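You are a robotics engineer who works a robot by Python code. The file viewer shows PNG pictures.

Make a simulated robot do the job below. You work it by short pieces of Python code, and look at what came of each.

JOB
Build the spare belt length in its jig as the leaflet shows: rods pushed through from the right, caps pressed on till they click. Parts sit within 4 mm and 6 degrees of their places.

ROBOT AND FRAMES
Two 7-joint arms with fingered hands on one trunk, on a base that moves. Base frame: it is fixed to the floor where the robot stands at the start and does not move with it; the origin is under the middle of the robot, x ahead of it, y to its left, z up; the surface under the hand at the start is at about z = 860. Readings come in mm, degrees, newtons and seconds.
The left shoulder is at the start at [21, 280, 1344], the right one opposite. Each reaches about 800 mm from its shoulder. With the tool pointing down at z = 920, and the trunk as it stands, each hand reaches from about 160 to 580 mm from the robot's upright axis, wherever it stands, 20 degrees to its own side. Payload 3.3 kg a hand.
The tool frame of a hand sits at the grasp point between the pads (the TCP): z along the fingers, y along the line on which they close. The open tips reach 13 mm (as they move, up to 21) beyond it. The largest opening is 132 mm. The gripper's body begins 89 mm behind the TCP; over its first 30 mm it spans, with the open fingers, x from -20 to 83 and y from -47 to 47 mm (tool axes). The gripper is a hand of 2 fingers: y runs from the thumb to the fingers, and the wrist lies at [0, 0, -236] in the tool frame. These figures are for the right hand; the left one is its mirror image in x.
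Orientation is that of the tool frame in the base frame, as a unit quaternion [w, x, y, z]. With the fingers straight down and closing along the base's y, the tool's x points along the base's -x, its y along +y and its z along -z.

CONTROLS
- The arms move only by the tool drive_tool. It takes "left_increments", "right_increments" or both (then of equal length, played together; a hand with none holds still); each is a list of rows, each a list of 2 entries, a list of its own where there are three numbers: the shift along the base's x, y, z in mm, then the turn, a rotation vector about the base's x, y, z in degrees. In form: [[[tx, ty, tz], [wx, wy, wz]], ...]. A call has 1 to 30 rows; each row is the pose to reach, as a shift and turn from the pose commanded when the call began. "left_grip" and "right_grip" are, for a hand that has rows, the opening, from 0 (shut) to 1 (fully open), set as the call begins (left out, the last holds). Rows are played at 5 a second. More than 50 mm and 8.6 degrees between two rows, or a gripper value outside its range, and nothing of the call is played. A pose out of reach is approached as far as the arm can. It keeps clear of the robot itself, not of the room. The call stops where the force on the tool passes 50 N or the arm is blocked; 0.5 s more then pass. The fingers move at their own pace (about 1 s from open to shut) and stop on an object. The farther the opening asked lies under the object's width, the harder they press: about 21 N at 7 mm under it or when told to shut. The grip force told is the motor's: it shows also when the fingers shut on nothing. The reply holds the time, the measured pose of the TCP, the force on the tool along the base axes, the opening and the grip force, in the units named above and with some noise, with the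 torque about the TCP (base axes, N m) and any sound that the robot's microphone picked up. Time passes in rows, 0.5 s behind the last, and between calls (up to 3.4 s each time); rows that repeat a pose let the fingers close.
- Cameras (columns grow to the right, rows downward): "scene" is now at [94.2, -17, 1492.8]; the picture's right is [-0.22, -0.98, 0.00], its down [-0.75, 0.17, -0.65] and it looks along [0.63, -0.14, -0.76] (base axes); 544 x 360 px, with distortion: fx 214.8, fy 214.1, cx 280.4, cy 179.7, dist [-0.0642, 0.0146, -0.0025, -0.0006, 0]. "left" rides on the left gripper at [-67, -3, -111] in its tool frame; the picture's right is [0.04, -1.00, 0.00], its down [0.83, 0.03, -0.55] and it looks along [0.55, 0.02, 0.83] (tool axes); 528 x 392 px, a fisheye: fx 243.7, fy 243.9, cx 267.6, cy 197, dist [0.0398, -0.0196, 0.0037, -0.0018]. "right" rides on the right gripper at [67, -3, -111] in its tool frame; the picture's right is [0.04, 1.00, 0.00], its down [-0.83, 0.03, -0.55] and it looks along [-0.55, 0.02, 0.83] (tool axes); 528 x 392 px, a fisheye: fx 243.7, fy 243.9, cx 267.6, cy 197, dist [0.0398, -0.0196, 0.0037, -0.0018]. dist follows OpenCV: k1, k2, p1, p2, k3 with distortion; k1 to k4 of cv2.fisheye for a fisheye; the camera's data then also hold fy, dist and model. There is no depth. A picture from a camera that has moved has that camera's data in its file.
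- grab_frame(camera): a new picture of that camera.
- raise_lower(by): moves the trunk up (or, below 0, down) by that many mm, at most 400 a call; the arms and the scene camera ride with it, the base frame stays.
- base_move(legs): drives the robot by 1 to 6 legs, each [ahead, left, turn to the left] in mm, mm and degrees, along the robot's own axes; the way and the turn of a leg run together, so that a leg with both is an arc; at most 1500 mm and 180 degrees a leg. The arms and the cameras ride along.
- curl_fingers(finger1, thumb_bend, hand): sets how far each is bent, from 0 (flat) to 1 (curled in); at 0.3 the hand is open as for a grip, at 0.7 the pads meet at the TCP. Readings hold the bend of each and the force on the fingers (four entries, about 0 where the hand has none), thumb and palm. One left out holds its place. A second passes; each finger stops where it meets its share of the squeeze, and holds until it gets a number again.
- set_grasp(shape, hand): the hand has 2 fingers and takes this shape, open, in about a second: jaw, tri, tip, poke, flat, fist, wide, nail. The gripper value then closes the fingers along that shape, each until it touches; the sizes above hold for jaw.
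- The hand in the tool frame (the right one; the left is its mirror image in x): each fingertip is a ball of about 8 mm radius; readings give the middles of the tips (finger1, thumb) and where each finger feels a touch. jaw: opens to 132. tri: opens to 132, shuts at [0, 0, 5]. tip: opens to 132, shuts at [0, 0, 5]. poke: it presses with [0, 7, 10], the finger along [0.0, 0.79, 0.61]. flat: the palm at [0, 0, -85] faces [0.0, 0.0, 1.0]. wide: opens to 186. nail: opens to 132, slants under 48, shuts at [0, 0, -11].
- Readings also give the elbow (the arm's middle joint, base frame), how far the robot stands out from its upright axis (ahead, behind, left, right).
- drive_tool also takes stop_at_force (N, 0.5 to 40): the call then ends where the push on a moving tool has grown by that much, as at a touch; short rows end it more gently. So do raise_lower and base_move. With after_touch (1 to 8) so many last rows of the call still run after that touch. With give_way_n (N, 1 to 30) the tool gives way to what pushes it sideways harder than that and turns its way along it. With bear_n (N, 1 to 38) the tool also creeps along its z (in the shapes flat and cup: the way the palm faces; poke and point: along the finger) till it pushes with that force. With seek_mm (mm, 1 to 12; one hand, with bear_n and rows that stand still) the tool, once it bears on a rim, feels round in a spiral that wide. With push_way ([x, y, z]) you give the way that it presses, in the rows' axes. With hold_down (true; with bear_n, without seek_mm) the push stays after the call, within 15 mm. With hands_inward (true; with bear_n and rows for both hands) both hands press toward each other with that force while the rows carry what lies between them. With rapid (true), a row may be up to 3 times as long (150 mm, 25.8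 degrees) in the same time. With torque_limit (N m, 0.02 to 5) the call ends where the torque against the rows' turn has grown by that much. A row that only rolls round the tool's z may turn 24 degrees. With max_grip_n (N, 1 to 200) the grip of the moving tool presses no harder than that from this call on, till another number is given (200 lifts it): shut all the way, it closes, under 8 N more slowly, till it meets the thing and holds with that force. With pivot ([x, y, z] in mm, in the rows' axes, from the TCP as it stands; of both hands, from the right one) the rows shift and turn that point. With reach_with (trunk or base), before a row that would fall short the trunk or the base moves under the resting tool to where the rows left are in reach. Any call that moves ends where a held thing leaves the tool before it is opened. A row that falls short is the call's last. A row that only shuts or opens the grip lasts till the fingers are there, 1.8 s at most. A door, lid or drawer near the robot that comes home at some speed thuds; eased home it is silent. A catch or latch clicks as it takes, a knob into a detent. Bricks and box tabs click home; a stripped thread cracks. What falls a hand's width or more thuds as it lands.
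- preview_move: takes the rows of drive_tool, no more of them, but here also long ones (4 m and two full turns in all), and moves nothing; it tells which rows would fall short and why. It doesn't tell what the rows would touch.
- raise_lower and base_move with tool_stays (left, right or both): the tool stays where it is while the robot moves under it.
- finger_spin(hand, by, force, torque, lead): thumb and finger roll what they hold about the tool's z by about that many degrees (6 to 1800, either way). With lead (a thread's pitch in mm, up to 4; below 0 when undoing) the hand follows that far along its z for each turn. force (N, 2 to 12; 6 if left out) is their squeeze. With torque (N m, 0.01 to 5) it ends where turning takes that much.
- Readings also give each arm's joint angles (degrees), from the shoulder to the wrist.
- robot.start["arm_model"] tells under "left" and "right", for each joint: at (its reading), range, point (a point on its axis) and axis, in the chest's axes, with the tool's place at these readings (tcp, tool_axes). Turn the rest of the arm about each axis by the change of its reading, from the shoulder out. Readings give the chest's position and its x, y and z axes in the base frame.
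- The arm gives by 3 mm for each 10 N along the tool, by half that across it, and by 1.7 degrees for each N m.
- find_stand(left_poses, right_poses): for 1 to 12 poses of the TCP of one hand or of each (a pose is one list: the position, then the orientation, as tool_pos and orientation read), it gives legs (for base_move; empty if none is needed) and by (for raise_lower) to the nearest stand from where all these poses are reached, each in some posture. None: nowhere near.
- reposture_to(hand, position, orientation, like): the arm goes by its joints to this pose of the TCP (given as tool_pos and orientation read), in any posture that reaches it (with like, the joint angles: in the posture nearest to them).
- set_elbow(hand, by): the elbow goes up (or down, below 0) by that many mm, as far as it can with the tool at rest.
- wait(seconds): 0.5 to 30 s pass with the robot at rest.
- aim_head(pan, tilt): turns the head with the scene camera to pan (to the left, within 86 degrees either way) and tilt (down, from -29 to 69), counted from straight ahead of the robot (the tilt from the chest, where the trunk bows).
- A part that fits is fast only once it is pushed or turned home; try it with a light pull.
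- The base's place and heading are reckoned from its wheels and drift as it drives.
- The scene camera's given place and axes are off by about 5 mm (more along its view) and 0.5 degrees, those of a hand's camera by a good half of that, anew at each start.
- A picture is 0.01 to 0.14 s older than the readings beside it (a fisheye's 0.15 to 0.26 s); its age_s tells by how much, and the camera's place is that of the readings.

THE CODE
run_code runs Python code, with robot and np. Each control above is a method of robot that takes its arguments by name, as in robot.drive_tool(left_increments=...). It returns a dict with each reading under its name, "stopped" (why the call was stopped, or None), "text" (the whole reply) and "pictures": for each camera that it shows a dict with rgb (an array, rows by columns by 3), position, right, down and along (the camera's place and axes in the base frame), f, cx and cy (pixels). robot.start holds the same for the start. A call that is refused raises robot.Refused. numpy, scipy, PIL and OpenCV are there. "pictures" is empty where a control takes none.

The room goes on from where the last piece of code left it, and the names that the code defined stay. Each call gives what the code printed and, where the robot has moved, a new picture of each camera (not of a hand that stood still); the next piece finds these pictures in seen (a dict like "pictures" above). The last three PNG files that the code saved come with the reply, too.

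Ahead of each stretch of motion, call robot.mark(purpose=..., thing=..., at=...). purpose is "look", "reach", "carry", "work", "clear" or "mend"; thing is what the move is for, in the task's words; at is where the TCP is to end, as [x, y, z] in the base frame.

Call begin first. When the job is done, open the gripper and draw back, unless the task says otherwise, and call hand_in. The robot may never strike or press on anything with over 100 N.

Request:
begin()

```text
The code runs in /workdir/runs/start0.
clock: 0.0
left_tool_pos: [323.3, 465.1, 1139.4]
left_orientation: [-0.001, 0.0, 1.0, 0.0]
left_ft_force: [-0.7, 1.0, 0.4]
left_moment: [-0.02, 0.04, 0.01]
left_width: 131.9
left_finger_force: 0.0
left_shape: jaw
left_bend: [0.3, 0.3]
left_finger forces: [0.1, 0.1, 0.0, 0.0, 0.0, 0.0]
left_fingertips: [[0.5, 73.6, 4.8], [0.2, -74.7, 5.3]]
left_joint angles: [119.5, -8.6, 101.7, 109.5, 73.4, 24.7, -101.6]
left_elbow: [278.2, 262.1, 1482.3]
right_tool_pos: [346.4, -217.5, 1156.4]
right_orientation: [0.0, 0.0, 1.0, 0.001]
right_ft_force: [0.0, -0.1, 0.8]
right_moment: [0.02, -0.02, 0.0]
right_width: 132.0
right_finger_force: 0.1
right_shape: jaw
right_bend: [0.3, 0.3]
right_finger forces: [0.0, 0.1, 0.1, 0.1, 0.0, 0.0]
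right_fingertips: [[-0.2, 73.7, 5.2], [-0.6, -74.4, 4.7]]
right_joint angles: [126.2, 29.5, -110.7, 116.0, -74.4, 26.7, 84.6]
right_elbow: [243.3, -403.5, 1495.6]
trunk travel left (down, up): [-625.0, 136.0]
robot x, y, heading: [-2.2, -1.1, 0.1]
stands out: [414.0, 280.0, 549.0, 466.0]
chest position: [6.2, -0.8, 1342.9]
chest axes: [[1.0, 0.0, -0.0068], [0.0, 1.0, -0.0003], [0.0068, 0.0003, 1.0]]
head pan, tilt: [-12.6, 49.6]
at 0 s; pictures: scene, right, left
```

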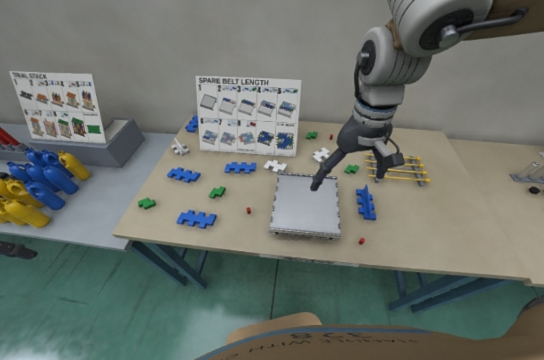

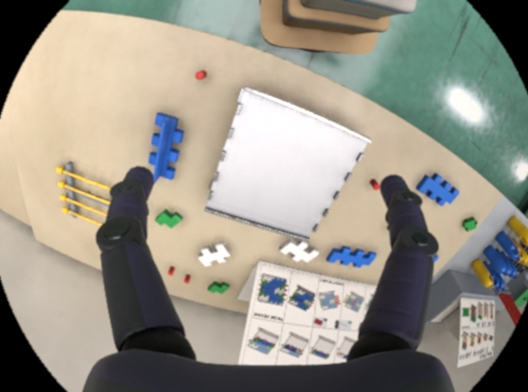

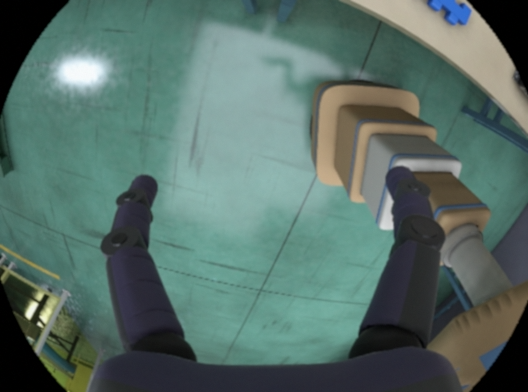

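```python
import numpy as np, cv2
from PIL import Image
print(robot.start.keys())
P=robot.start['pictures']
for k,v in P.items():
    print(k,{a:(b if a!='rgb' else b.shape) for a,b in v.items()})
def up(img,box,s,name):
    x0,y0,x1,y1=box
    c=img[y0:y1,x0:x1]
    c=cv2.resize(c,None,fx=s,fy=s,interpolation=cv2.INTER_CUBIC)
    Image.fromarray(c).save(name)
up(P['scene']['rgb'],(185,65,315,165),8,'a.png')
up(P['scene']['rgb'],(110,100,450,270),4,'b.png')
print(robot.start['arm_model'])
```

```text
dict_keys(['stopped', 'text', 'clock', 'left_tool_pos', 'left_orientation', 'left_ft_force', 'left_moment', 'left_width', 'left_finger_force', 'left_shape', 'left_bend', 'left_finger forces', 'left_fingertips', 'left_joint angles', 'left_elbow', 'right_tool_pos', 'right_orientation', 'right_ft_force', 'right_moment', 'right_width', 'right_finger_force', 'right_shape', 'right_bend', 'right_finger forces', 'right_fingertips', 'right_joint angles', 'right_elbow', 'trunk travel left (down, up)', 'robot x, y, heading', 'stands out', 'chest position', 'chest axes', 'head pan, tilt', 'pictures', 'arm_model'])
scene {'position': array([  94.2,  -17. , 1492.8]), 'right': array([-0.2183, -0.9759,  0.0011]), 'down': array([-0.7457,  0.1661, -0.6452]), 'along': array([ 0.6294, -0.1416, -0.764 ]), 'f': 214.8, 'cx': 280.4, 'cy': 179.7, 'fy': 214.1, 'dist': array([-0.0642,  0.0146, -0.0025, -0.0006,  0.    ]), 'model': 'radial', 'age_s': 0.037, 'rgb': (360, 544, 3)}
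right {'position': array([ 280. , -221.5, 1267.5]), 'right': array([-4.020e-02,  9.992e-01,  6.000e-04]), 'down': array([0.8323, 0.0331, 0.5533]), 'along': array([ 0.5528,  0.0227, -0.833 ]), 'f': 243.7, 'cx': 267.6, 'cy': 197.0, 'fy': 243.9, 'dist': array([ 0.0398, -0.0196,  0.0037, -0.0018]), 'model': 'fisheye', 'age_s': 0.227, 'rgb': (392, 528, 3)}
left {'position': array([ 389.7,  462.6, 1251.3]), 'right': array([-4.26e-02, -9.99e-01, -2.00e-04]), 'down': array([-0.8315,  0.0354,  0.5545]), 'along': array([-0.5541,  0.0238, -0.8322]), 'f': 243.7, 'cx': 267.6, 'cy': 197.0, 'fy': 243.9, 'dist': array([ 0.0398, -0.0196,  0.0037, -0.0018]), 'model': 'fisheye', 'age_s': 0.19, 'rgb': (392, 528, 3)}
{'left': {'at': [119.45, -8.63, 101.7, 109.51, 73.36, 24.74, -101.58], 'range': [[-66.0, 170.0], [-23.0, 147.0], [-147.0, 147.0], [2.0, 144.0], [-84.0, 84.0], [-115.0, 115.0], [-172.0, 172.0]], 'point': [[15.1, 213.8, 1.0], [15.1, 279.9, 1.0], [90.2, 266.7, 43.8], [271.8, 263.6, 140.6], [282.6, 459.3, 101.0], [312.2, 465.3, 37.0], [312.7, 465.3, -18.0]], 'axis': [[0.0, -1.0, -0.0003], [-0.4949, -0.0002, 0.869], [-0.8591, 0.1501, -0.4892], [-0.4581, 0.2003, 0.866], [-0.886, -0.1818, -0.4266], [-0.2002, 0.9798, -0.0018], [-0.0092, 0.0, 1.0]], 'slides': [False, False, False, False, False, False, False], 'tcp': [314.4, 465.3, -199.4], 'tool_axes': [[-1.0, 0.0004, -0.0092], [0.0004, 1.0, 0.0], [0.0092, 0.0, -1.0]]}, 'right': {'at': [126.22, 29.51, -110.71, 116.04, -74.42, 26.75, 84.59], 'range': [[-66.0, 170.0], [-23.0, 147.0], [-147.0, 147.0], [2.0, 144.0], [-84.0, 84.0], [-115.0, 115.0], [-172.0, 172.0]], 'point': [[15.1, -214.5, 0.9], [15.1, -280.6, 0.9], [76.3, -323.6, 46.0], [235.5, -401.0, 151.0], [302.9, -215.7, 117.2], [335.3, -218.7, 54.3], [335.9, -218.6, -0.7]], 'axis': [[0.0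, -1.0, -0.0003], [0.5938, 0.0002, -0.8046], [0.7003, -0.4926, 0.5166], [-0.4153, 0.3075, 0.8561], [0.8841, -0.0852, 0.4594], [0.0948, 0.9955, 0.0022], [0.0107, 0.0012, -0.9999]], 'slides': [False, False, False, False, False, False, False], 'tcp': [337.9, -218.4, -182.0], 'tool_axes': [[-0.9999, 0.0005, -0.0107], [0.0005, 1.0, 0.0012], [0.0107, 0.0012, -0.9999]]}}
at 0 s; pictures: a.png, b.png
```

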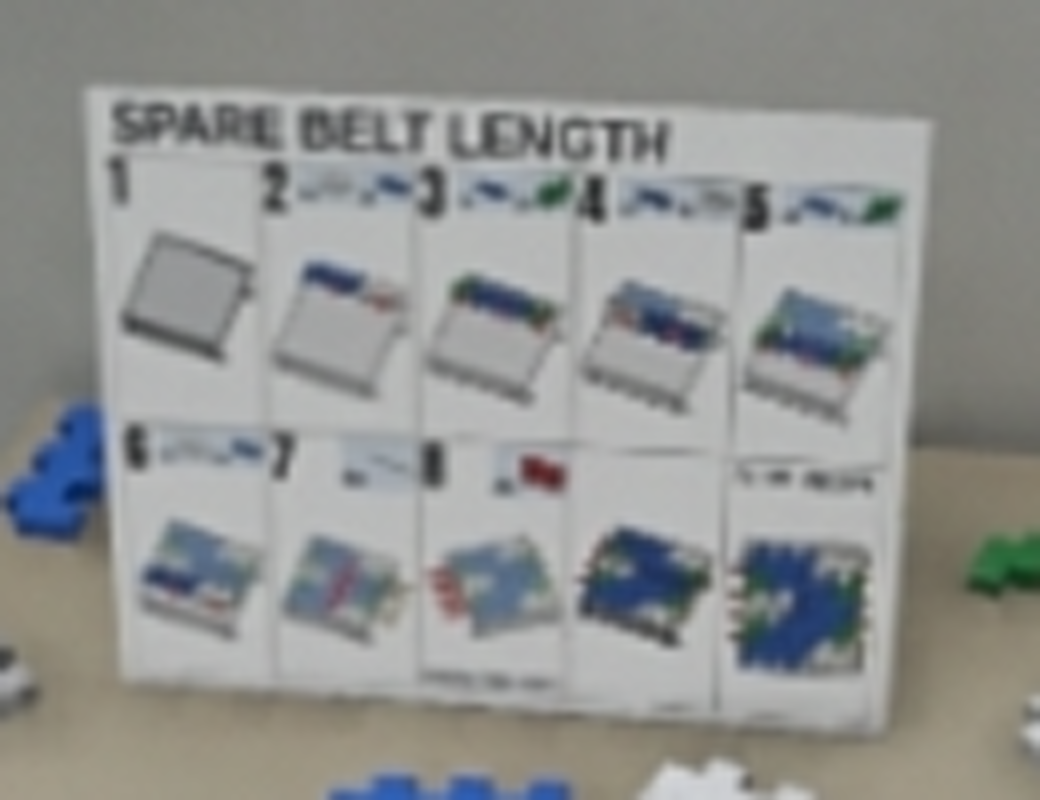

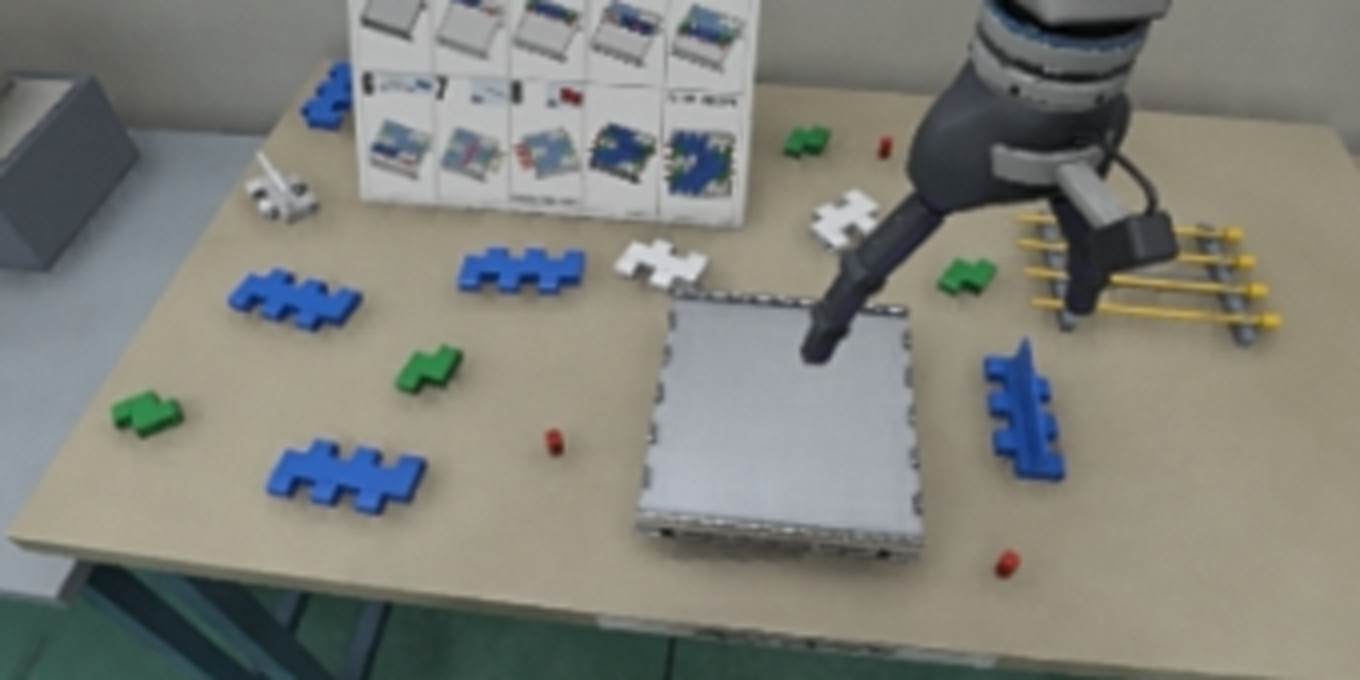

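```python
src = r'''
import numpy as np, cv2
from PIL import Image
from scipy.spatial.transform import Rotation as Rot
def camR(c): return np.array([c['right'],c['down'],c['along']],float)
def proj(c,X):
    X=np.asarray(X,float); sh=X.shape[:-1]
    p=(X.reshape(-1,3)-np.asarray(c['position']))@camR(c).T
    d=np.asarray(c['dist'])
    if c['model']=='fisheye':
        r=np.hypot(p[:,0],p[:,1])+1e-12
        th=np.arctan2(r,p[:,2])
        td=th*(1+d[0]*th**2+d[1]*th**4+d[2]*th**6+d[3]*th**8)
        td=np.where(th>1.5,100,td)
        x=p[:,0]/r*td; y=p[:,1]/r*td
    else:
        z=np.maximum(p[:,2],1e-6)
        a=p[:,0]/z; b=p[:,1]/z; r2=a*a+b*b
        k=1+d[0]*r2+d[1]*r2**2+d[4]*r2**3
        x=a*k+2*d[2]*a*b+d[3]*(r2+2*a*a); y=b*k+d[2]*(r2+2*b*b)+2*d[3]*a*b
    return np.stack([c['f']*x+c['cx'],c['fy']*y+c['cy']],-1).reshape(sh+(2,))
def ray(c,uv):
    uv=np.asarray(uv,float).reshape(-1,1,2)
    K=np.array([[c['f'],0,c['cx']],[0,c['fy'],c['cy']],[0,0,1]])
    d=np.asarray(c['dist'],float)
    if c['model']=='fisheye':
        x=(uv[:,0,0]-c['cx'])/c['f']; y=(uv[:,0,1]-c['cy'])/c['fy']
        td=np.hypot(x,y)+1e-12; th=td.copy()
        for _ in range(20):
            th=td/(1+d[0]*th**2+d[1]*th**4+d[2]*th**6+d[3]*th**8)
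        v=np.stack([x/td*np.sin(th),y/td*np.sin(th),np.cos(th)],-1)
    else:
        n=cv2.undistortPointsIter(uv,K,d,None,None,(3,50,1e-9)).reshape(-1,2)
        v=np.c_[n,np.ones(len(n))]; v/=np.linalg.norm(v,axis=1)[:,None]
    return v@camR(c)
def onz(c,uv,z):
    r=ray(c,uv); o=np.asarray(c['position'],float)
    t=(z-o[2])/r[:,2]
    return (o+r*t[:,None]).squeeze()
def tri(obs):
    A=np.zeros((3,3));b=np.zeros(3)
    for c,uv in obs:
        r=ray(c,uv)[0]; M=np.eye(3)-np.outer(r,r); A+=M; b+=M@np.asarray(c['position'])
    X=np.linalg.solve(A,b)
    return X,[np.round(proj(c,X)-np.array(uv),1) for c,uv in obs]
def save(img,name): Image.fromarray(np.clip(img,0,255).astype(np.uint8)).save(name)
def up(img,box,s,name=None,grid=0):
    x0,y0,x1,y1=box
    c=np.clip(cv2.resize(img[y0:y1,x0:x1].astype(np.float32),None,fx=s,fy=s,interpolation=cv2.INTER_CUBIC),0,255).astype(np.uint8)
    if grid:
        for x in range((x0//grid+1)*grid,x1,grid):
            u=int((x-x0+.5)*s); cv2.line(c,(u,0),(u,10),(255,0,255),1); cv2.putText(c,str(x),(u-12,22),0,.4,(255,0,255),1)
        for y in range((y0//grid+1)*grid,y1,grid):
            v=int((y-y0+.5)*s); cv2.line(c,(0,v),(10,v),(255,0,255),1); cv2.putText(c,str(y),(12,v+4),0,.4,(255,0,255),1)
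    if name: save(c,name)
    return c
def warp(c,O,U,V,w,h):
    j,i=np.meshgrid(np.arange(w),np.arange(h))
    X=np.asarray(O,float)+j[...,None]*np.asarray(U,float)+i[...,None]*np.asarray(V,float)
    uv=proj(c,X).astype(np.float32)
    return np.clip(cv2.remap(c['rgb'].astype(np.float32),uv[...,0],uv[...,1],cv2.INTER_CUBIC),0,255).astype(np.uint8)
def top(c,z,xr,yr,s,name=None,grid=50):
    # x up, y left
    h=int((xr[1]-xr[0])*s); w=int((yr[1]-yr[0])*s)
    im=warp(c,[xr[1],yr[1],z],[0,-1/s,0],[-1/s,0,0],w,h)
    if grid:
        for x in np.arange(np.ceil(xr[0]/grid)*grid,xr[1],grid):
            v=int(round((xr[1]-x)*s)); cv2.putText(im,str(int(x)),(2,v+4),0,.4,(255,0,255),1)
            for y in np.arange(np.ceil(yr[0]/grid)*grid,yr[1],grid):
                u=int(round((yr[1]-y)*s)); cv2.drawMarker(im,(u,v),(255,0,255),cv2.MARKER_CROSS,5,1)
        for y in np.arange(np.ceil(yr[0]/grid)*grid,yr[1],grid):
            u=int(round((yr[1]-y)*s)); cv2.putText(im,str(int(y)),(u-14,12),0,.4,(255,0,255),1)
    if name: save(im,name)
    return im
def avg(cam,n=6):
    fr=[robot.grab_frame(camera=cam)['pictures'][cam] for _ in range(n)]
    c=dict(fr[-1]); c['rgb']=np.mean([f['rgb'].astype(np.float32) for f in fr],0)
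    for k in ['position','right','down','along']: c[k]=np.mean([f[k] for f in fr],0)
    return c
def q2R(q): return Rot.from_quat([q[1],q[2],q[3],q[0]]).as_matrix()
def R2q(R):
    q=Rot.from_matrix(R).as_quat(); return [float(q[3]),float(q[0]),float(q[1]),float(q[2])]
'''
open('lib.py','w').write(src); exec(src)
r=robot.grab_frame(camera='scene'); print(r['text'])
S0=avg('scene',8); R0=avg('right',8)
r=robot.grab_frame(camera='scene'); print(r['text'])
top(S0,865,(220,850),(-720,300),1.3,'a.png')
top(R0,865,(220,850),(-720,300),1.3,'b.png')
```

```text
taken
taken
at 0 s; pictures: a.png, b.png
```

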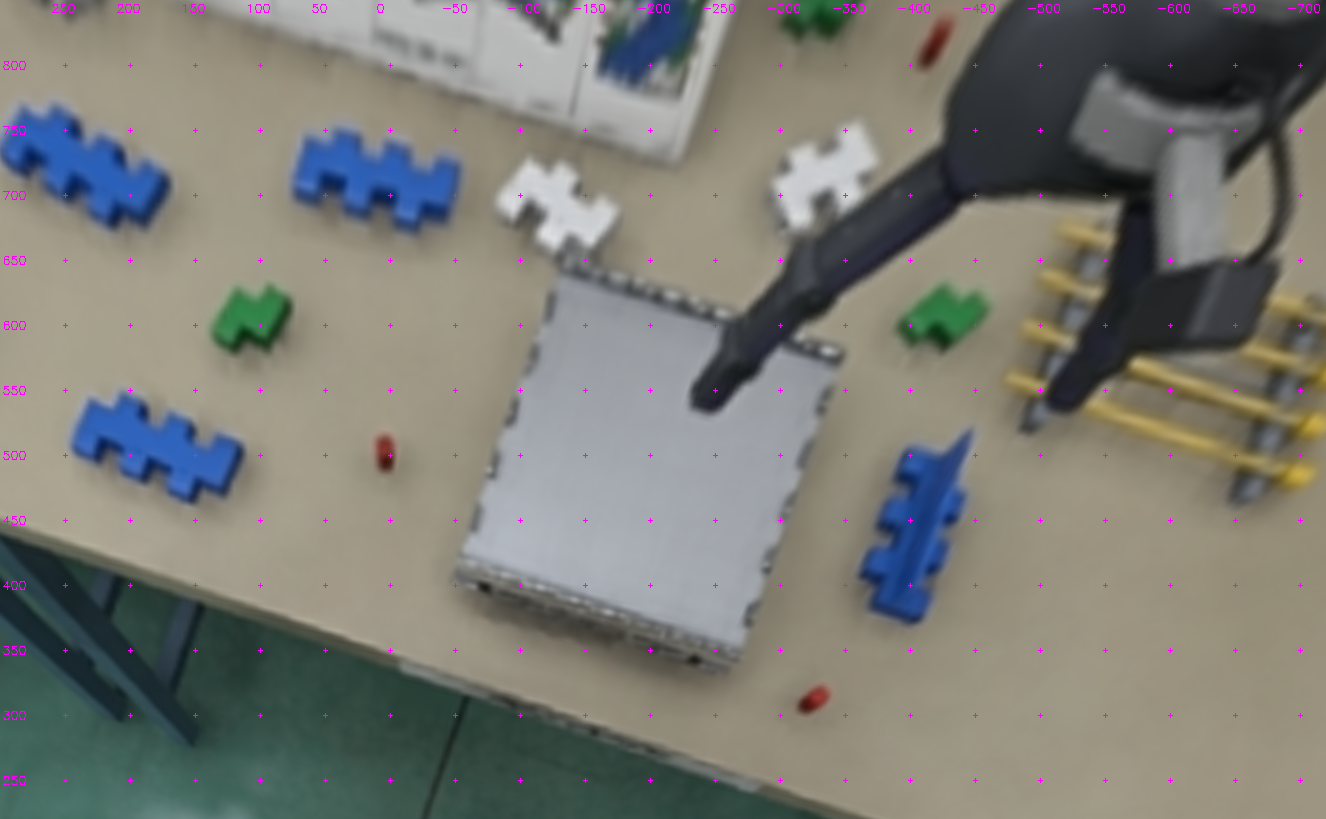

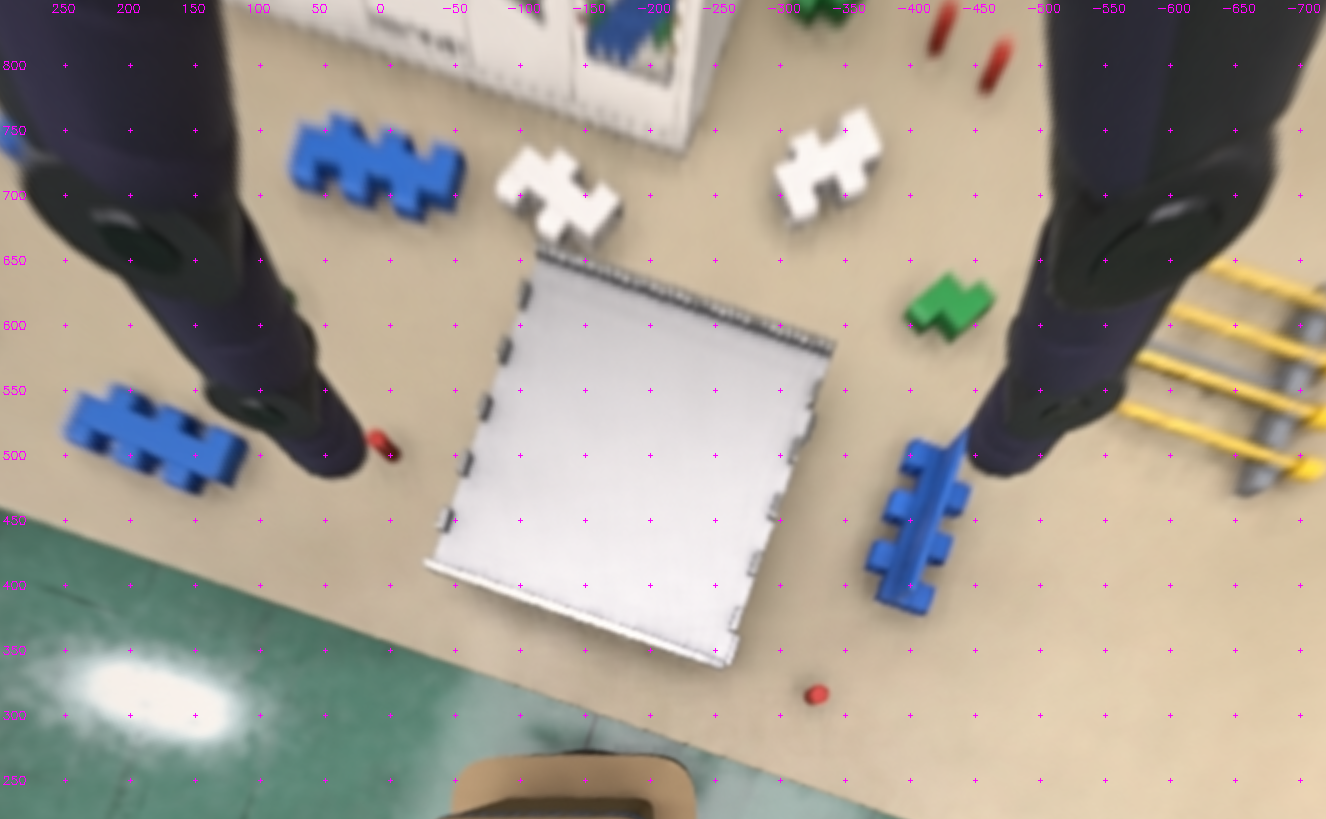

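```python
up(S0['rgb'],(160,65,350,175),7,'a.png',10)
up(R0['rgb'],(150,220,440,380),4.5,'b.png',20)
top(S0,865,(600,1150),(-600,560),1.2,'c.png')
```

```text
at 0 s; pictures: a.png, b.png, c.png
```

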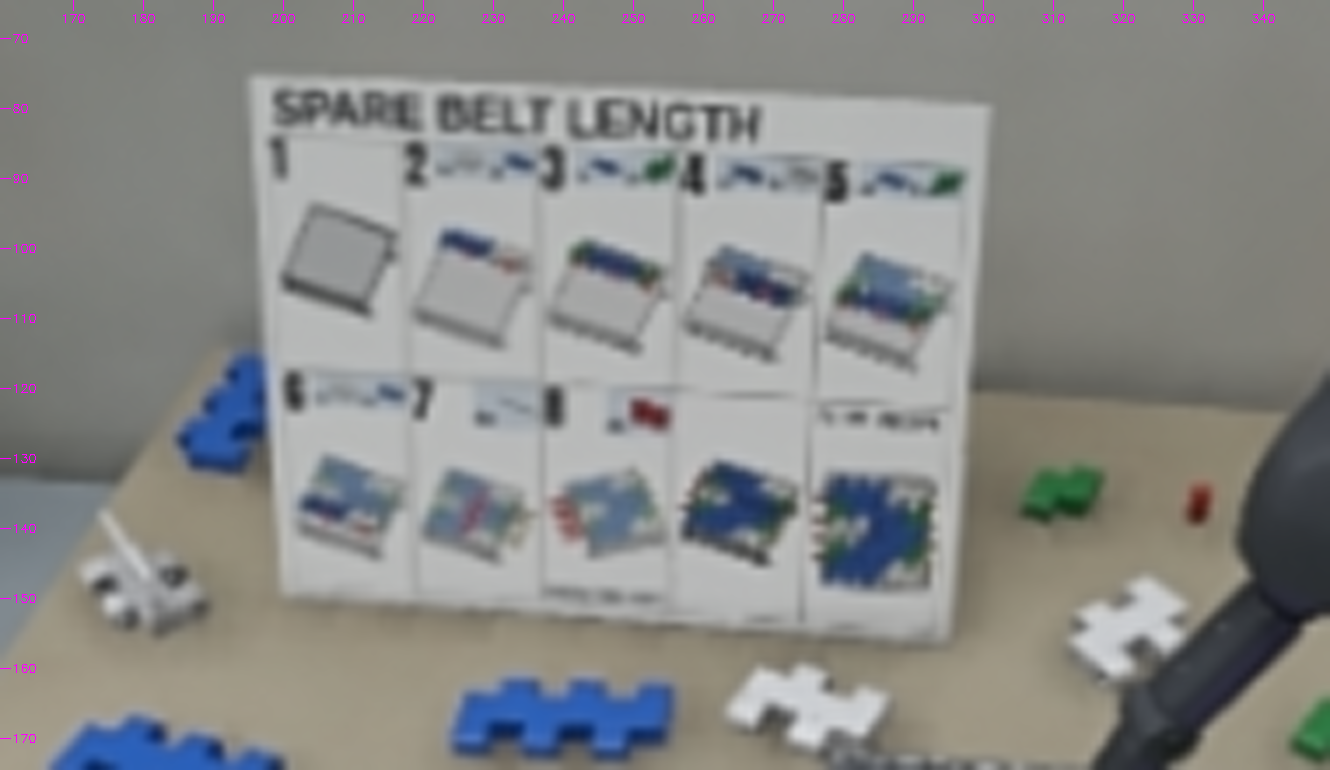

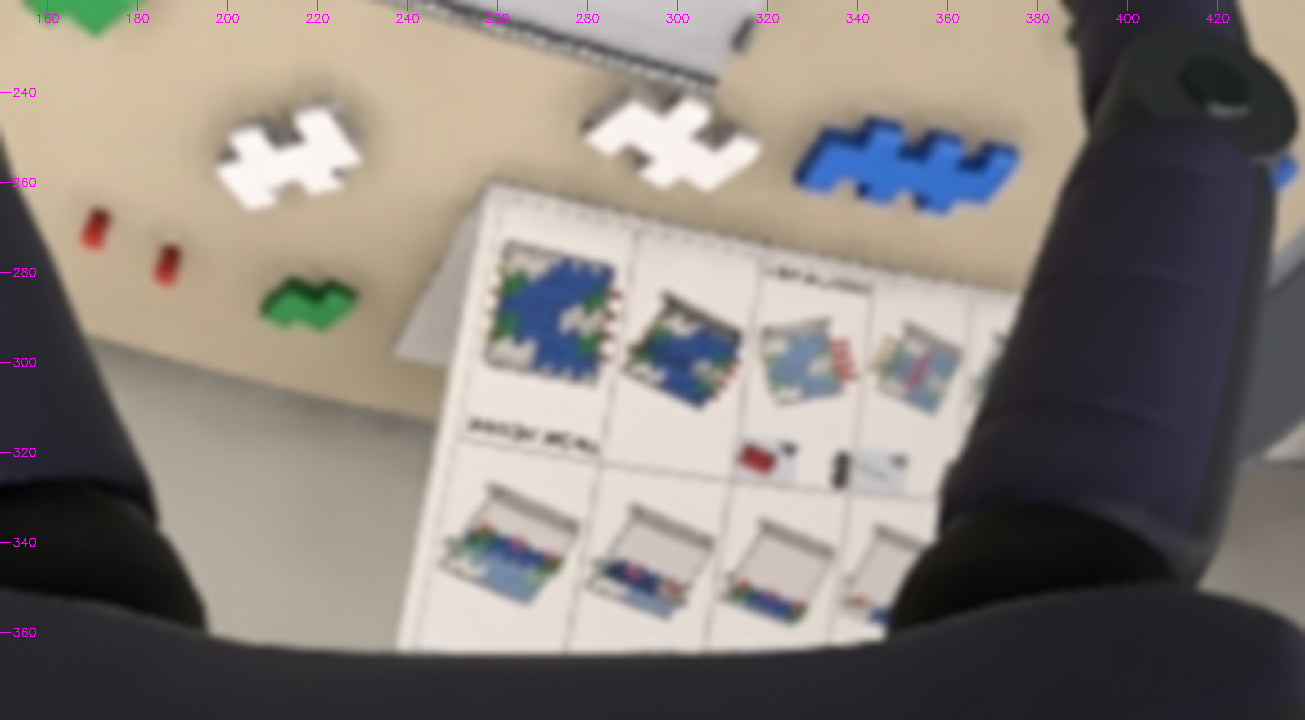

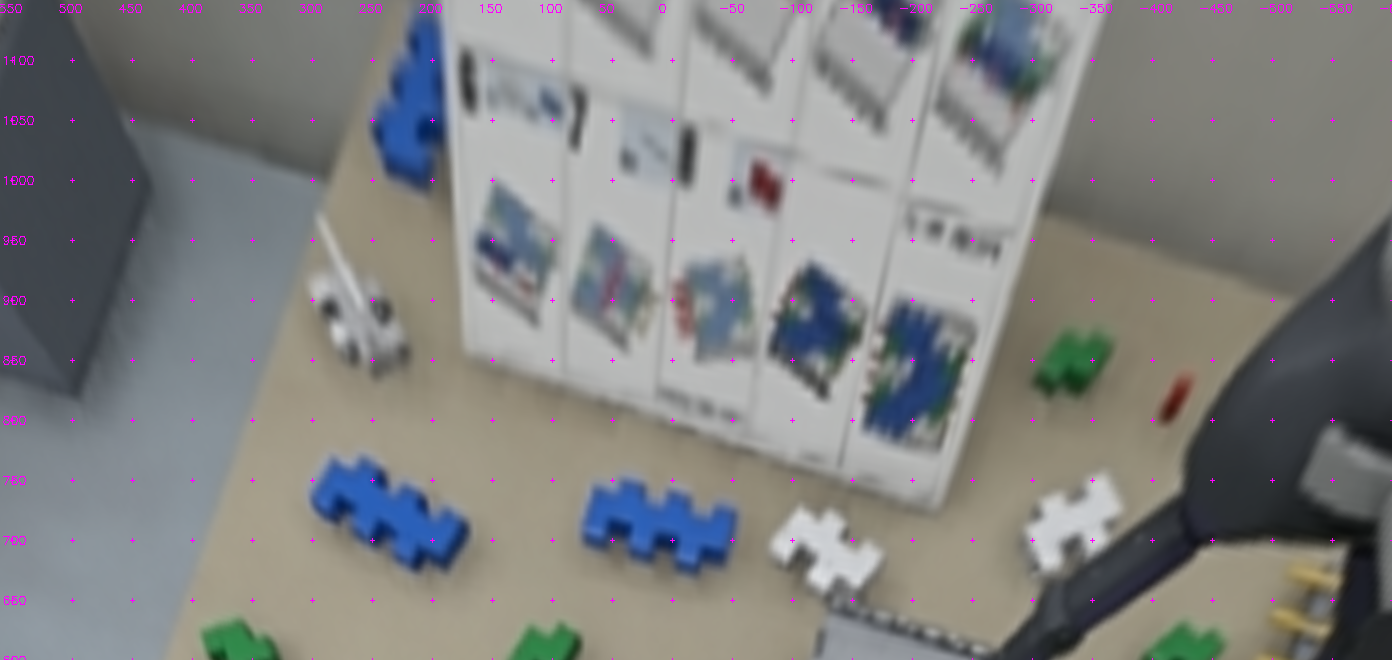

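```python
L0=avg('left',4)
up(L0['rgb'],(280,0,528,330),3,'a.png',20)
up(S0['rgb'],(0,0,544,360),2.5,'b.png',20)
up(R0['rgb'],(140,0,460,260),4,'c.png',20)
th=np.radians(-17.7)
def Rz(d): return Rot.from_euler('z',d,degrees=True).as_matrix()
def Ry(d): return Rot.from_euler('y',d,degrees=True).as_matrix()
def Rx(d): return Rot.from_euler('x',d,degrees=True).as_matrix()
RD=np.diag([-1.,1,-1])
for tilt in [0,20,40]:
    R=Rz(-17.7)@Ry(-tilt)@RD
    print(tilt,robot.find_stand(left_poses=[[1050,200,875]+R2q(R)])['text'])
    print(tilt,robot.find_stand(right_poses=[[850,-335,875]+R2q(R)])['text'])
```

```text
0 legs: [[300.0, 75.0, 0.0], [0.0, 0.0, -60.0]]
by: -200.0
0 legs: [[300.0, 75.0, 0.0], [0.0, 0.0, 30.0]]
by: -200.0
20 legs: [[300.0, 75.0, 0.0], [0.0, 0.0, -60.0]]
by: -200.0
20 legs: [[225.0, -75.0, 0.0], [0.0, 0.0, 15.0]]
by: -200.0
40 legs: [[300.0, 75.0, 0.0], [0.0, 0.0, -30.0]]
by: -200.0
40 legs: [[225.0, 75.0, 0.0], [0.0, 0.0, 15.0]]
by: -100.0
at 0 s; pictures: scene, a.png, b.png, c.png
```

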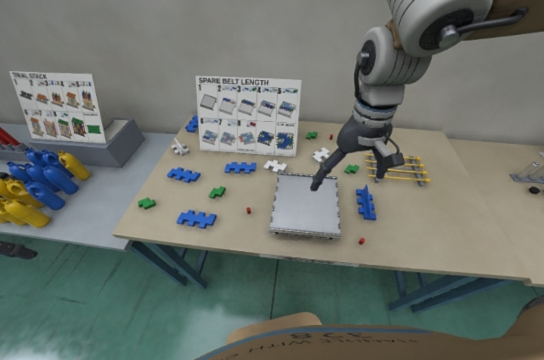

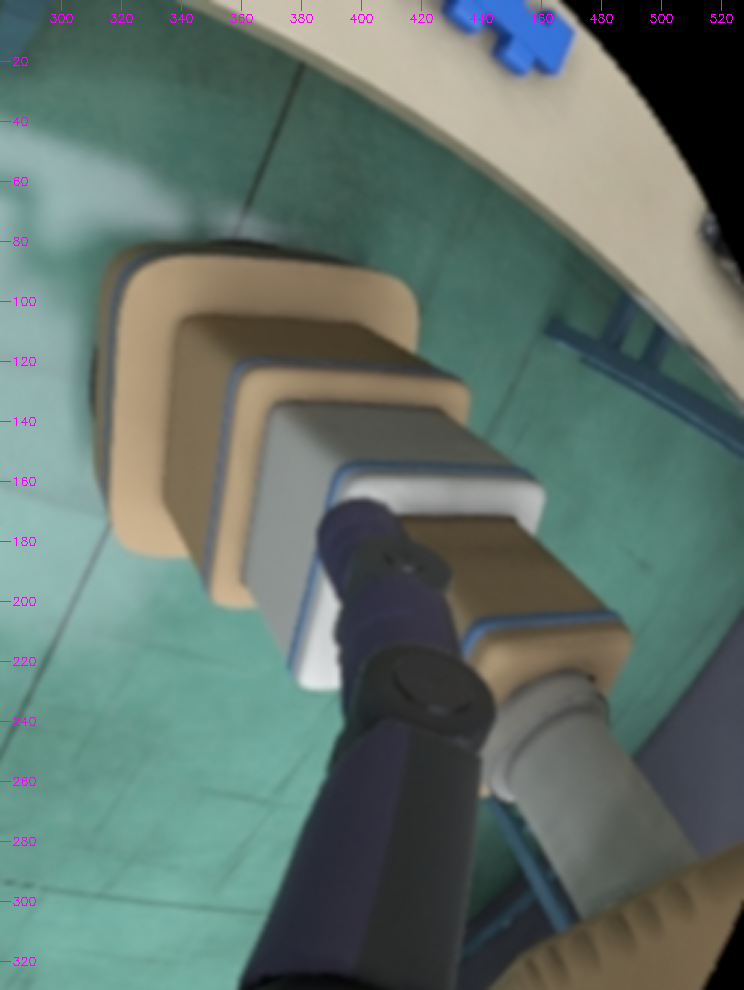

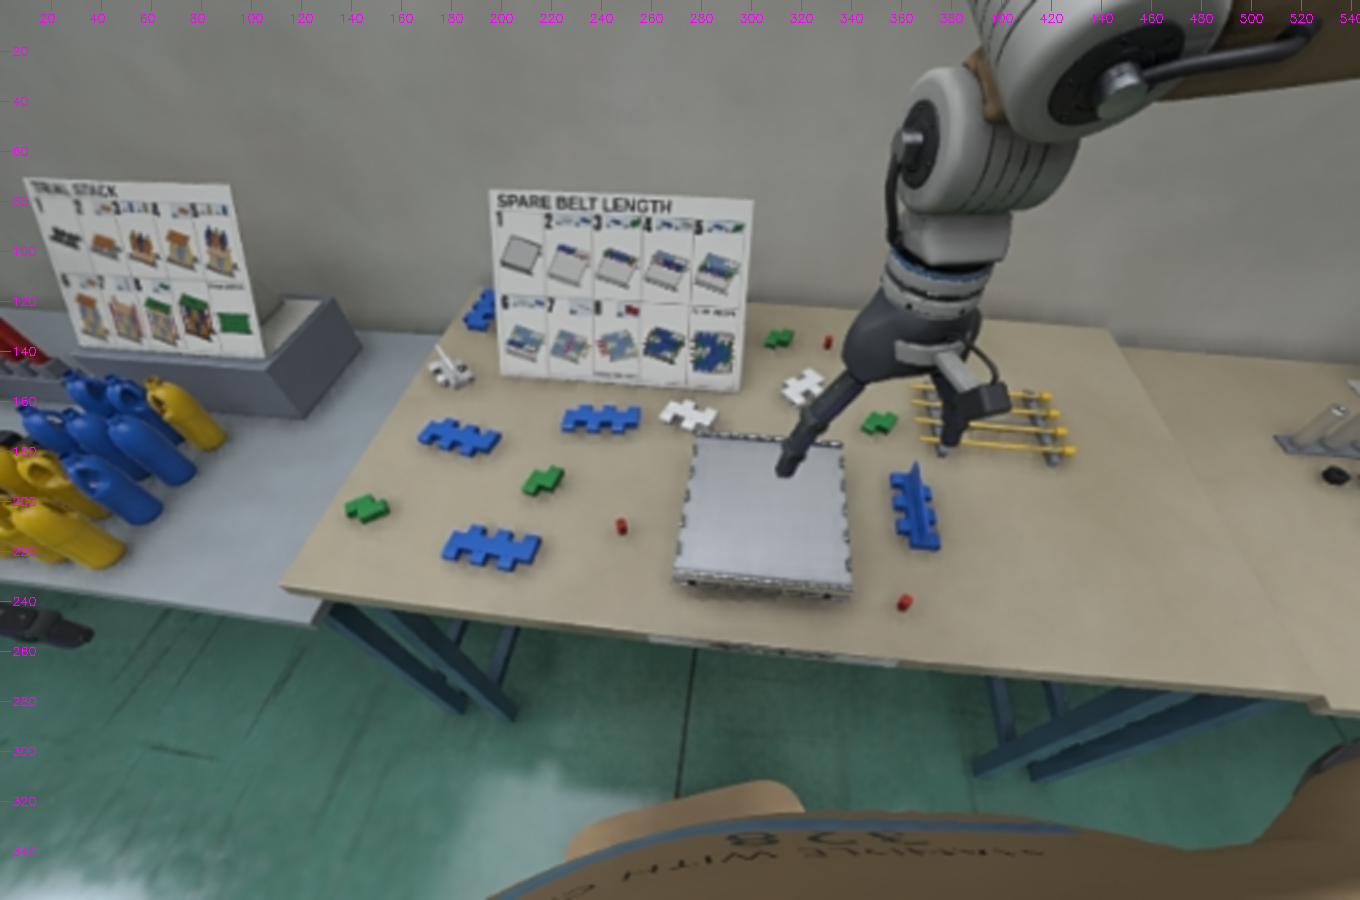

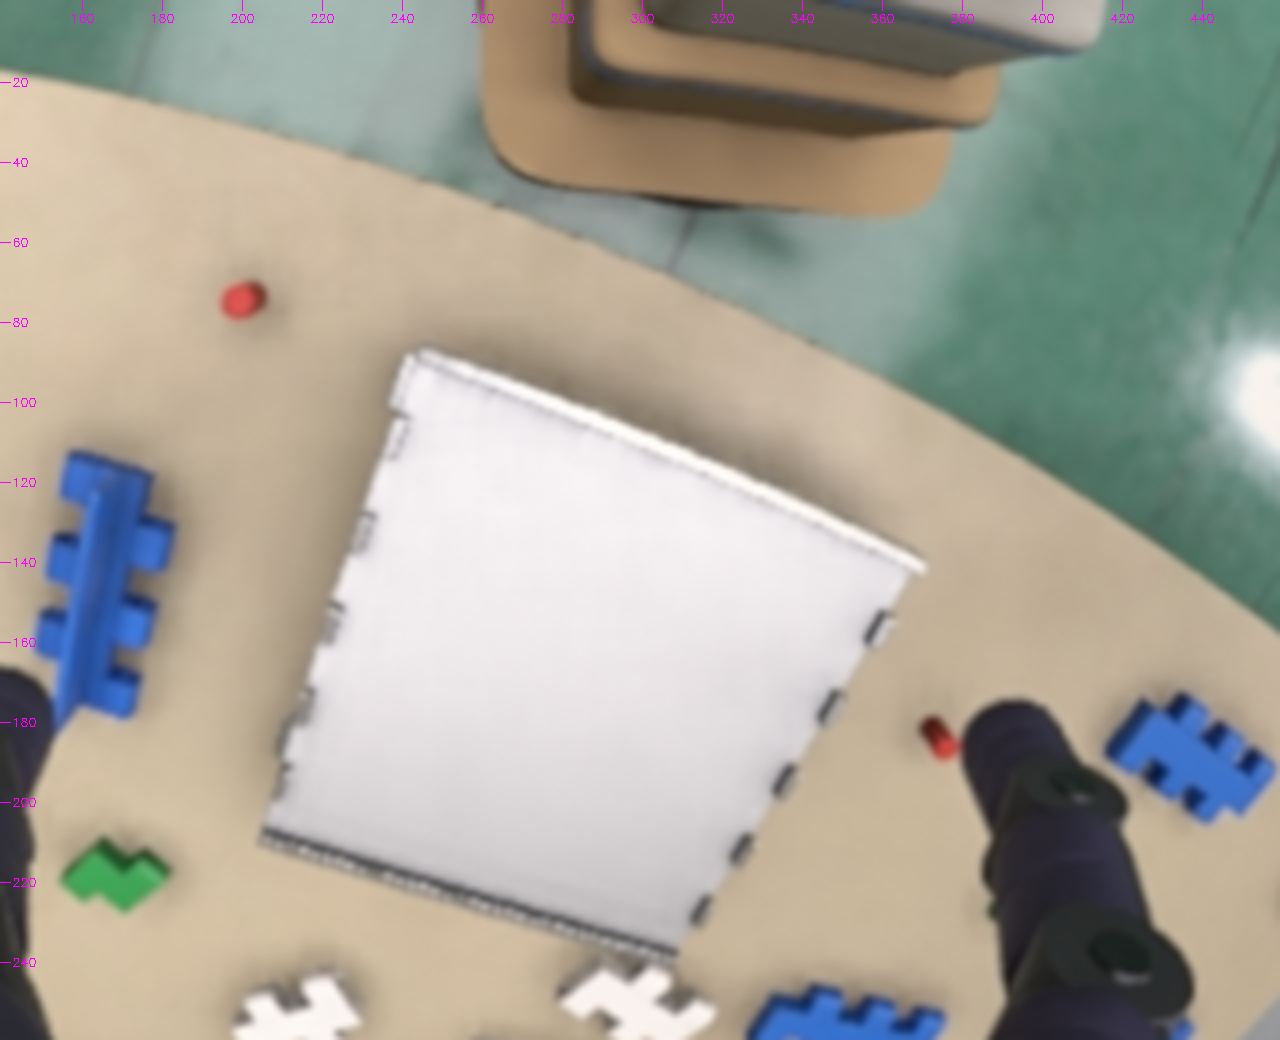

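```python
from scipy.optimize import least_squares
def symfit(c,a,b):
    f=lambda p: np.r_[proj(c,[p[0],p[1],p[2]])-a,proj(c,[p[0],-p[1],p[2]])-b]
    s=least_squares(f,[150,150,600]); return s.x.round(0),s.fun.round(1)
for a,b in [((320,88),(418,95)),((359,121),(436,129)),((392,156),(461,161)),((436,210),(490,209))]:
    print(symfit(L0,a,b))
A=-17.7
def T(p): 
    p=np.asarray(p,float); return p@Rz(A)
print('legs',T(onz(S0,[(205,287),(390,308),(185,284)],0)).round())
print('table corners',T(onz(S0,[(113,233),(193,116),(443,131),(528,278),(300,258)],860)).round())
print('leaflet bottom',T(onz(S0,[(200,149.5),(295.5,156)],860)).round())
print(tri([(S0,(295.5,156)),(R0,(258,260.5))]))
# jig corners
for s_,r_ in [((269.3,231),(371,141)),((340,234.5),(244,87)),((277,173.5),(308.5,239.5)),((336.5,176.5),(205,210))]:
    X,e=tri([(S0,s_),(R0,r_)]); print(X.round(1),T(X).round(1),e)
X,e=tri([(S0,(361.5,239.5)),(R0,(199.5,75))]);print(X,e)
X,e=tri([(S0,(351.7,167.6)),(R0,(168.5,220))]);print(X,e)
X,e=tri([(S0,(275.2,165.3)),(R0,(299,251))]);print(X,e)
pb=onz(S0,(200,149.5),860); pr=onz(S0,(295.5,156),860)
ex=(pr-pb)/np.linalg.norm(pr-pb); nb=np.cross([0,0,1],ex)
def f(p):
    upv=np.cos(p[1])*np.array([0,0,1])+np.sin(p[1])*nb
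    return np.r_[proj(S0,pb+p[0]*upv)-(195.2,75.3),proj(S0,pr+p[0]*upv)-(301,79.5)]
s=least_squares(f,[300,.3]);print(s.x,np.degrees(s.x[1]),s.fun,np.linalg.norm(pr-pb),np.degrees(np.arctan2(nb[1],nb[0])))
```

```text
(array([232., 245., 187.]), array([-0. ,  0.1,  0. , -0.1]))
(array([161., 163., 475.]), array([-0. ,  1.6,  0.2, -1.8]))
(array([127., 132., 682.]), array([-0. ,  1.5,  0.1, -1.7]))
(array([ 89.,  98., 883.]), array([ 0.1,  1.7, -0.2, -1.9]))
legs [[ 393.  529.    0.]
 [ 368. -648.    0.]
 [ 396.  667.    0.]]
table corners [[ 347.  586.  860.]
 [1022.  554.  860.]
 [1016. -722.  860.]
 [ 312. -697.  860.]
 [ 328.  -26.  860.]]
leaflet bottom [[769. 428. 860.]
 [765.   7. 860.]]
(array([ 725.89561723, -225.10296968,  869.11291296]), [array([ 0.2, -0.8]), array([ 0.6, -1.2])])
[396.6 -48.1 904.1] [392.4  74.7 904.1] [array([-0.9, -2. ]), array([-0.8, -4. ])]
[ 331.8 -253.3  902.7] [ 393.1 -140.4  902.7] [array([0.1, 0. ]), array([0.2, 0. ])]
[ 619.3 -122.2  901.5] [627.2  71.8 901.5] [array([ 0. , -1.2]), array([ 0.4, -2.2])]
[ 544.1 -324.8  915. ] [ 617.1 -144.   915. ] [array([-0. , -0.7]), array([ 0.3, -1.3])]
[ 316.67130438 -330.10800701  861.12650308] [array([ 0.1, -0. ]), array([0.2, 0. ])]
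[ 589.46963446 -412.0398155   894.94387119] [array([ 0.3, -0.6]), array([ 0.7, -1.1])]
[ 691.02757209 -130.0394333   868.36473379] [array([ 0.1, -0.6]), array([ 0.4, -1.1])]
[301.35899081   0.52863824] 30.28874028155125 [-0.00236572  0.06120187  0.17075004 -0.04654518] 421.4689234238606 -18.30936179657483
at 0 s; pictures: none, as the robot has not moved
```

```python
src2=r'''
from scipy.optimize import least_squares
AM=robot.start['arm_model']
def Rz(d): return Rot.from_euler('z',d,degrees=True).as_matrix()
def Ry(d): return Rot.from_euler('y',d,degrees=True).as_matrix()
def Rx(d): return Rot.from_euler('x',d,degrees=True).as_matrix()
RD=np.diag([-1.,1,-1])
def _rod(a,t):
    K=np.array([[0,-a[2],a[1]],[a[2],0,-a[0]],[-a[1],a[0],0]]); return np.eye(3)+np.sin(t)*K+(1-np.cos(t))*K@K
def fk(h,q):
    m=AM[h]; R=np.eye(3); t=np.zeros(3); pts=[]
    for i in range(7):
        a=np.array(m['axis'][i]); a=a/np.linalg.norm(a); p=np.array(m['point'][i])
        pts.append(R@p+t)
        Ri=_rod(a,np.radians(q[i]-m['at'][i]))
        t=R@(p-Ri@p)+t; R=R@Ri
    return R@np.array(m['tcp'])+t, R@np.array(m['tool_axes']).T, np.array(pts)
def ik(h,p,R,q0,mar=3,w=0.002):
    rg=np.array(AM[h]['range']); q0=np.clip(q0,rg[:,0]+mar+.1,rg[:,1]-mar-.1)
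    def f(q):
        pp,RR,_=fk(h,q)
        return np.r_[pp-p,200*Rot.from_matrix(RR@R.T).as_rotvec(),w*(q-q0)]
    s=least_squares(f,q0,bounds=(rg[:,0]+mar,rg[:,1]-mar),max_nfev=60)
    return s.x,np.linalg.norm(s.fun[:6])
'''
open('lib2.py','w').write(src2); exec(src2)
A=-18.3
print(fk('right',AM['right']['at'])[:2])
parts={'bA':(505,180),'bB':(720,235),'bC':(712,10),'bD':(1050,200),'bF':(450,-400),'w1':(690,-130),'w2':(715,-335),'wF':(875,260),'g1':(605,105),'g2':(605,365),'g3':(605,-425),'g4':(850,-335),'c1':(500,5),'c2':(315,-328),'c3':(810,-410),'c4':(785,-460)}
pt={k:T([*v,870]) for k,v in parts.items()}
for k,v in pt.items(): print(k,v.round())
pt['jf']=np.array([595,-31,905.]);pt['jn']=np.array([425,-31,905.]);pt['jfr']=np.array([595,-110,905.]);pt['jfl']=np.array([595,45,905.])
def reach(h,p,stand,tilt=0,yaw=0):
    u0,v0,hd,dz=stand
    Rb=Rz(hd); c=np.array([u0,v0,1343+dz])+Rb@[8,0,0]
    R=Rz(yaw)@Ry(-tilt)@RD
    best=None
    q0=np.array(AM[h]['at']); 
    pp=Rb.T@(p-c); RR=Rb.T@R
    for s7 in (0,):
        q,e=ik(h,pp,RR,q0)
        if best is None or e<best[1]: best=(q,e)
    return best
for dz in (0,-100,-200):
    print('dz',dz)
    for h,ks in (('left',['jf','jn','jfr','jfl','bA','bB','bC','w1','g1','g2','wF']),('right',['jf','jn','jfr','jfl','w1','w2','g3','bF','c2','c3','g4'])):
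        out=[]
        for k in ks:
            out.append(k+':'+'/'.join('%d'%reach(h,pt[k],(180,-30,0,dz),t)[1] for t in (0,20,40)))
        print(h,' '.join(out))
```

```text
(array([ 337.9, -218.4, -182. ]), array([[-9.999e-01,  5.000e-04,  1.070e-02],
       [ 5.000e-04,  1.000e+00,  1.200e-03],
       [-1.070e-02,  1.200e-03, -9.999e-01]]))
bA [423. 329. 870.]
bB [610. 449. 870.]
bC [673. 233. 870.]
bD [934. 520. 870.]
bF [ 553. -238.  870.]
w1 [696.  93. 870.]
w2 [784. -94. 870.]
wF [749. 522. 870.]
g1 [541. 290. 870.]
g2 [460. 537. 870.]
g3 [ 708. -214.  870.]
g4 [912. -51. 870.]
c1 [473. 162. 870.]
c2 [ 402. -213.  870.]
c3 [ 898. -135.  870.]
c4 [ 890. -190.  870.]
dz 0
left jf:50/96/169 jn:119/188/180 jfr:97/125/165 jfl:25/84/127 bA:0/0/0 bB:0/0/0 bC:0/9/28 w1:15/23/85 g1:0/2/7 g2:0/0/0 wF:74/35/0
right jf:8/0/0 jn:0/9/52 jfr:0/0/0 jfl:39/3/0 w1:98/65/47 w2:80/38/0 g3:16/0/0 bF:0/0/0 c2:0/0/0 c3:143/103/71 g4:170/130/106
dz -100
left jf:55/102/182 jn:188/192/210 jfr:101/132/177 jfl:37/92/133 bA:0/18/50 bB:0/0/0 bC:0/20/32 w1:2/39/101 g1:0/2/0 g2:0/0/0 wF:55/13/0
right jf:0/0/0 jn:0/14/64 jfr:0/0/0 jfl:34/17/20 w1:92/54/27 w2:61/16/0 g3:0/0/0 bF:0/0/0 c2:0/22/60 c3:122/76/38 g4:148/107/68
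dz -200
left jf:89/109/189 jn:189/195/212 jfr:115/135/176 jfl:75/104/135 bA:3/50/77 bB:0/0/0 bC:0/23/32 w1:2/42/106 g1:0/1/26 g2:0/0/0 wF:49/4/0
right jf:0/0/0 jn:0/3/49 jfr:0/0/0 jfl:33/17/26 w1:86/58/26 w2:55/8/0 g3:0/0/0 bF:0/0/10 c2:10/54/85 c3:113/64/20 g4:137/93/55
at 0 s; pictures: none, as the robot has not moved
```

```python
import time
t0=time.time()
qR=np.array(AM['right']['at'])
print(fk('left',qR)[:2])
for dz in (-50,-150):
  print('dz',dz)
  ys=list(range(200,-601,-50))
  print('     '+' '.join('%4d'%y for y in ys))
  for x in range(600,149,-50):
    row=[]
    for y in ys:
        q,e=ik('right',np.array([x-8,y,885-1343-dz]),RD,qR)
        row.append('%4d'%e if e>1 else '   .')
    print('%4d '%x+' '.join(row))
print(time.time()-t0)
```

```text
(array([ 337.91136003,  217.87427571, -181.81191769]), array([[ 9.99982453e-01,  9.15947458e-04,  1.09112157e-02],
       [ 9.24000613e-04, -9.99999387e-01, -7.33202619e-04],
       [ 1.09105375e-02,  7.39529194e-04, -9.99982524e-01]]))
dz -50
      200  150  100   50    0  -50 -100 -150 -200 -250 -300 -350 -400 -450 -500 -550 -600
 600  164  139  121   99   81   67   57   49   43   40   40   42   46   53   62   74   88
 550  143  117   99   77   56   40   29   21   15   12   11   13   18   25   34   46   60
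 500  125   99   74   57   36   16    3    .    .    .    .    .    .    .    8   21   35
 450  111   85   60   38   17    .    .    .    .    .    .    .    .    .    .    .   12
 400   99   72   47   22    .    .    .    .    .    .    .    .    .    .    .    .    .
 350   91   63   37   11    .    .    .    .    .    .    .    .    .    .    .    .    .
 300   86   58   31    5    .    .    .    .    .    .    .    .    .    .    .    .    .
 250   84   57   30    5    .    .    .    .    .    .    .    .    .    .    .    .    .
 200   86   60   35   11    .    .    .    .    .    .    .    .    .    .    .    .    .
 150   90   66   43   22    3    .    .    .   10   20   21   13    .    .    .    .    .
dz -150
      200  150  100   50    0  -50 -100 -150 -200 -250 -300 -350 -400 -450 -500 -550 -600
 600  157  133  110   88   70   57   47   40   35   32   32   35   39   46   55   66   80
 550  137  113   89   67   46   30   20   13    8    5    5    7   12   20   29   41   55
 500  120   95   71   49   27    7    .    .    .    .    .    .    .    .    5   17   32
 450  106   80   55   32   10    .    .    .    .    .    .    .    .    .    .    .   10
 400   96   68   42   17    .    .    .    .    .    .    .    .    .    .    .    .    .
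 350   89   61   33    7    .    .    .    .    .    .    .    .    .    .    .    .    .
 300   85   57   29    2    .    .    .    .    .    .    .    .    .    .    .    .    .
 250   86   58   31    4    .    .    .    .    .    1    2    .    .    .   11   20   19
 200   91   64   37   12    .    .    .    6   22   32   33   26   12   22   43   53   51
 150  100   74   48   25    3    .    6   30   49   61   63   54   39   47   71    .    .
107.34800267219543
at 0 s; pictures: none, as the robot has not moved
```

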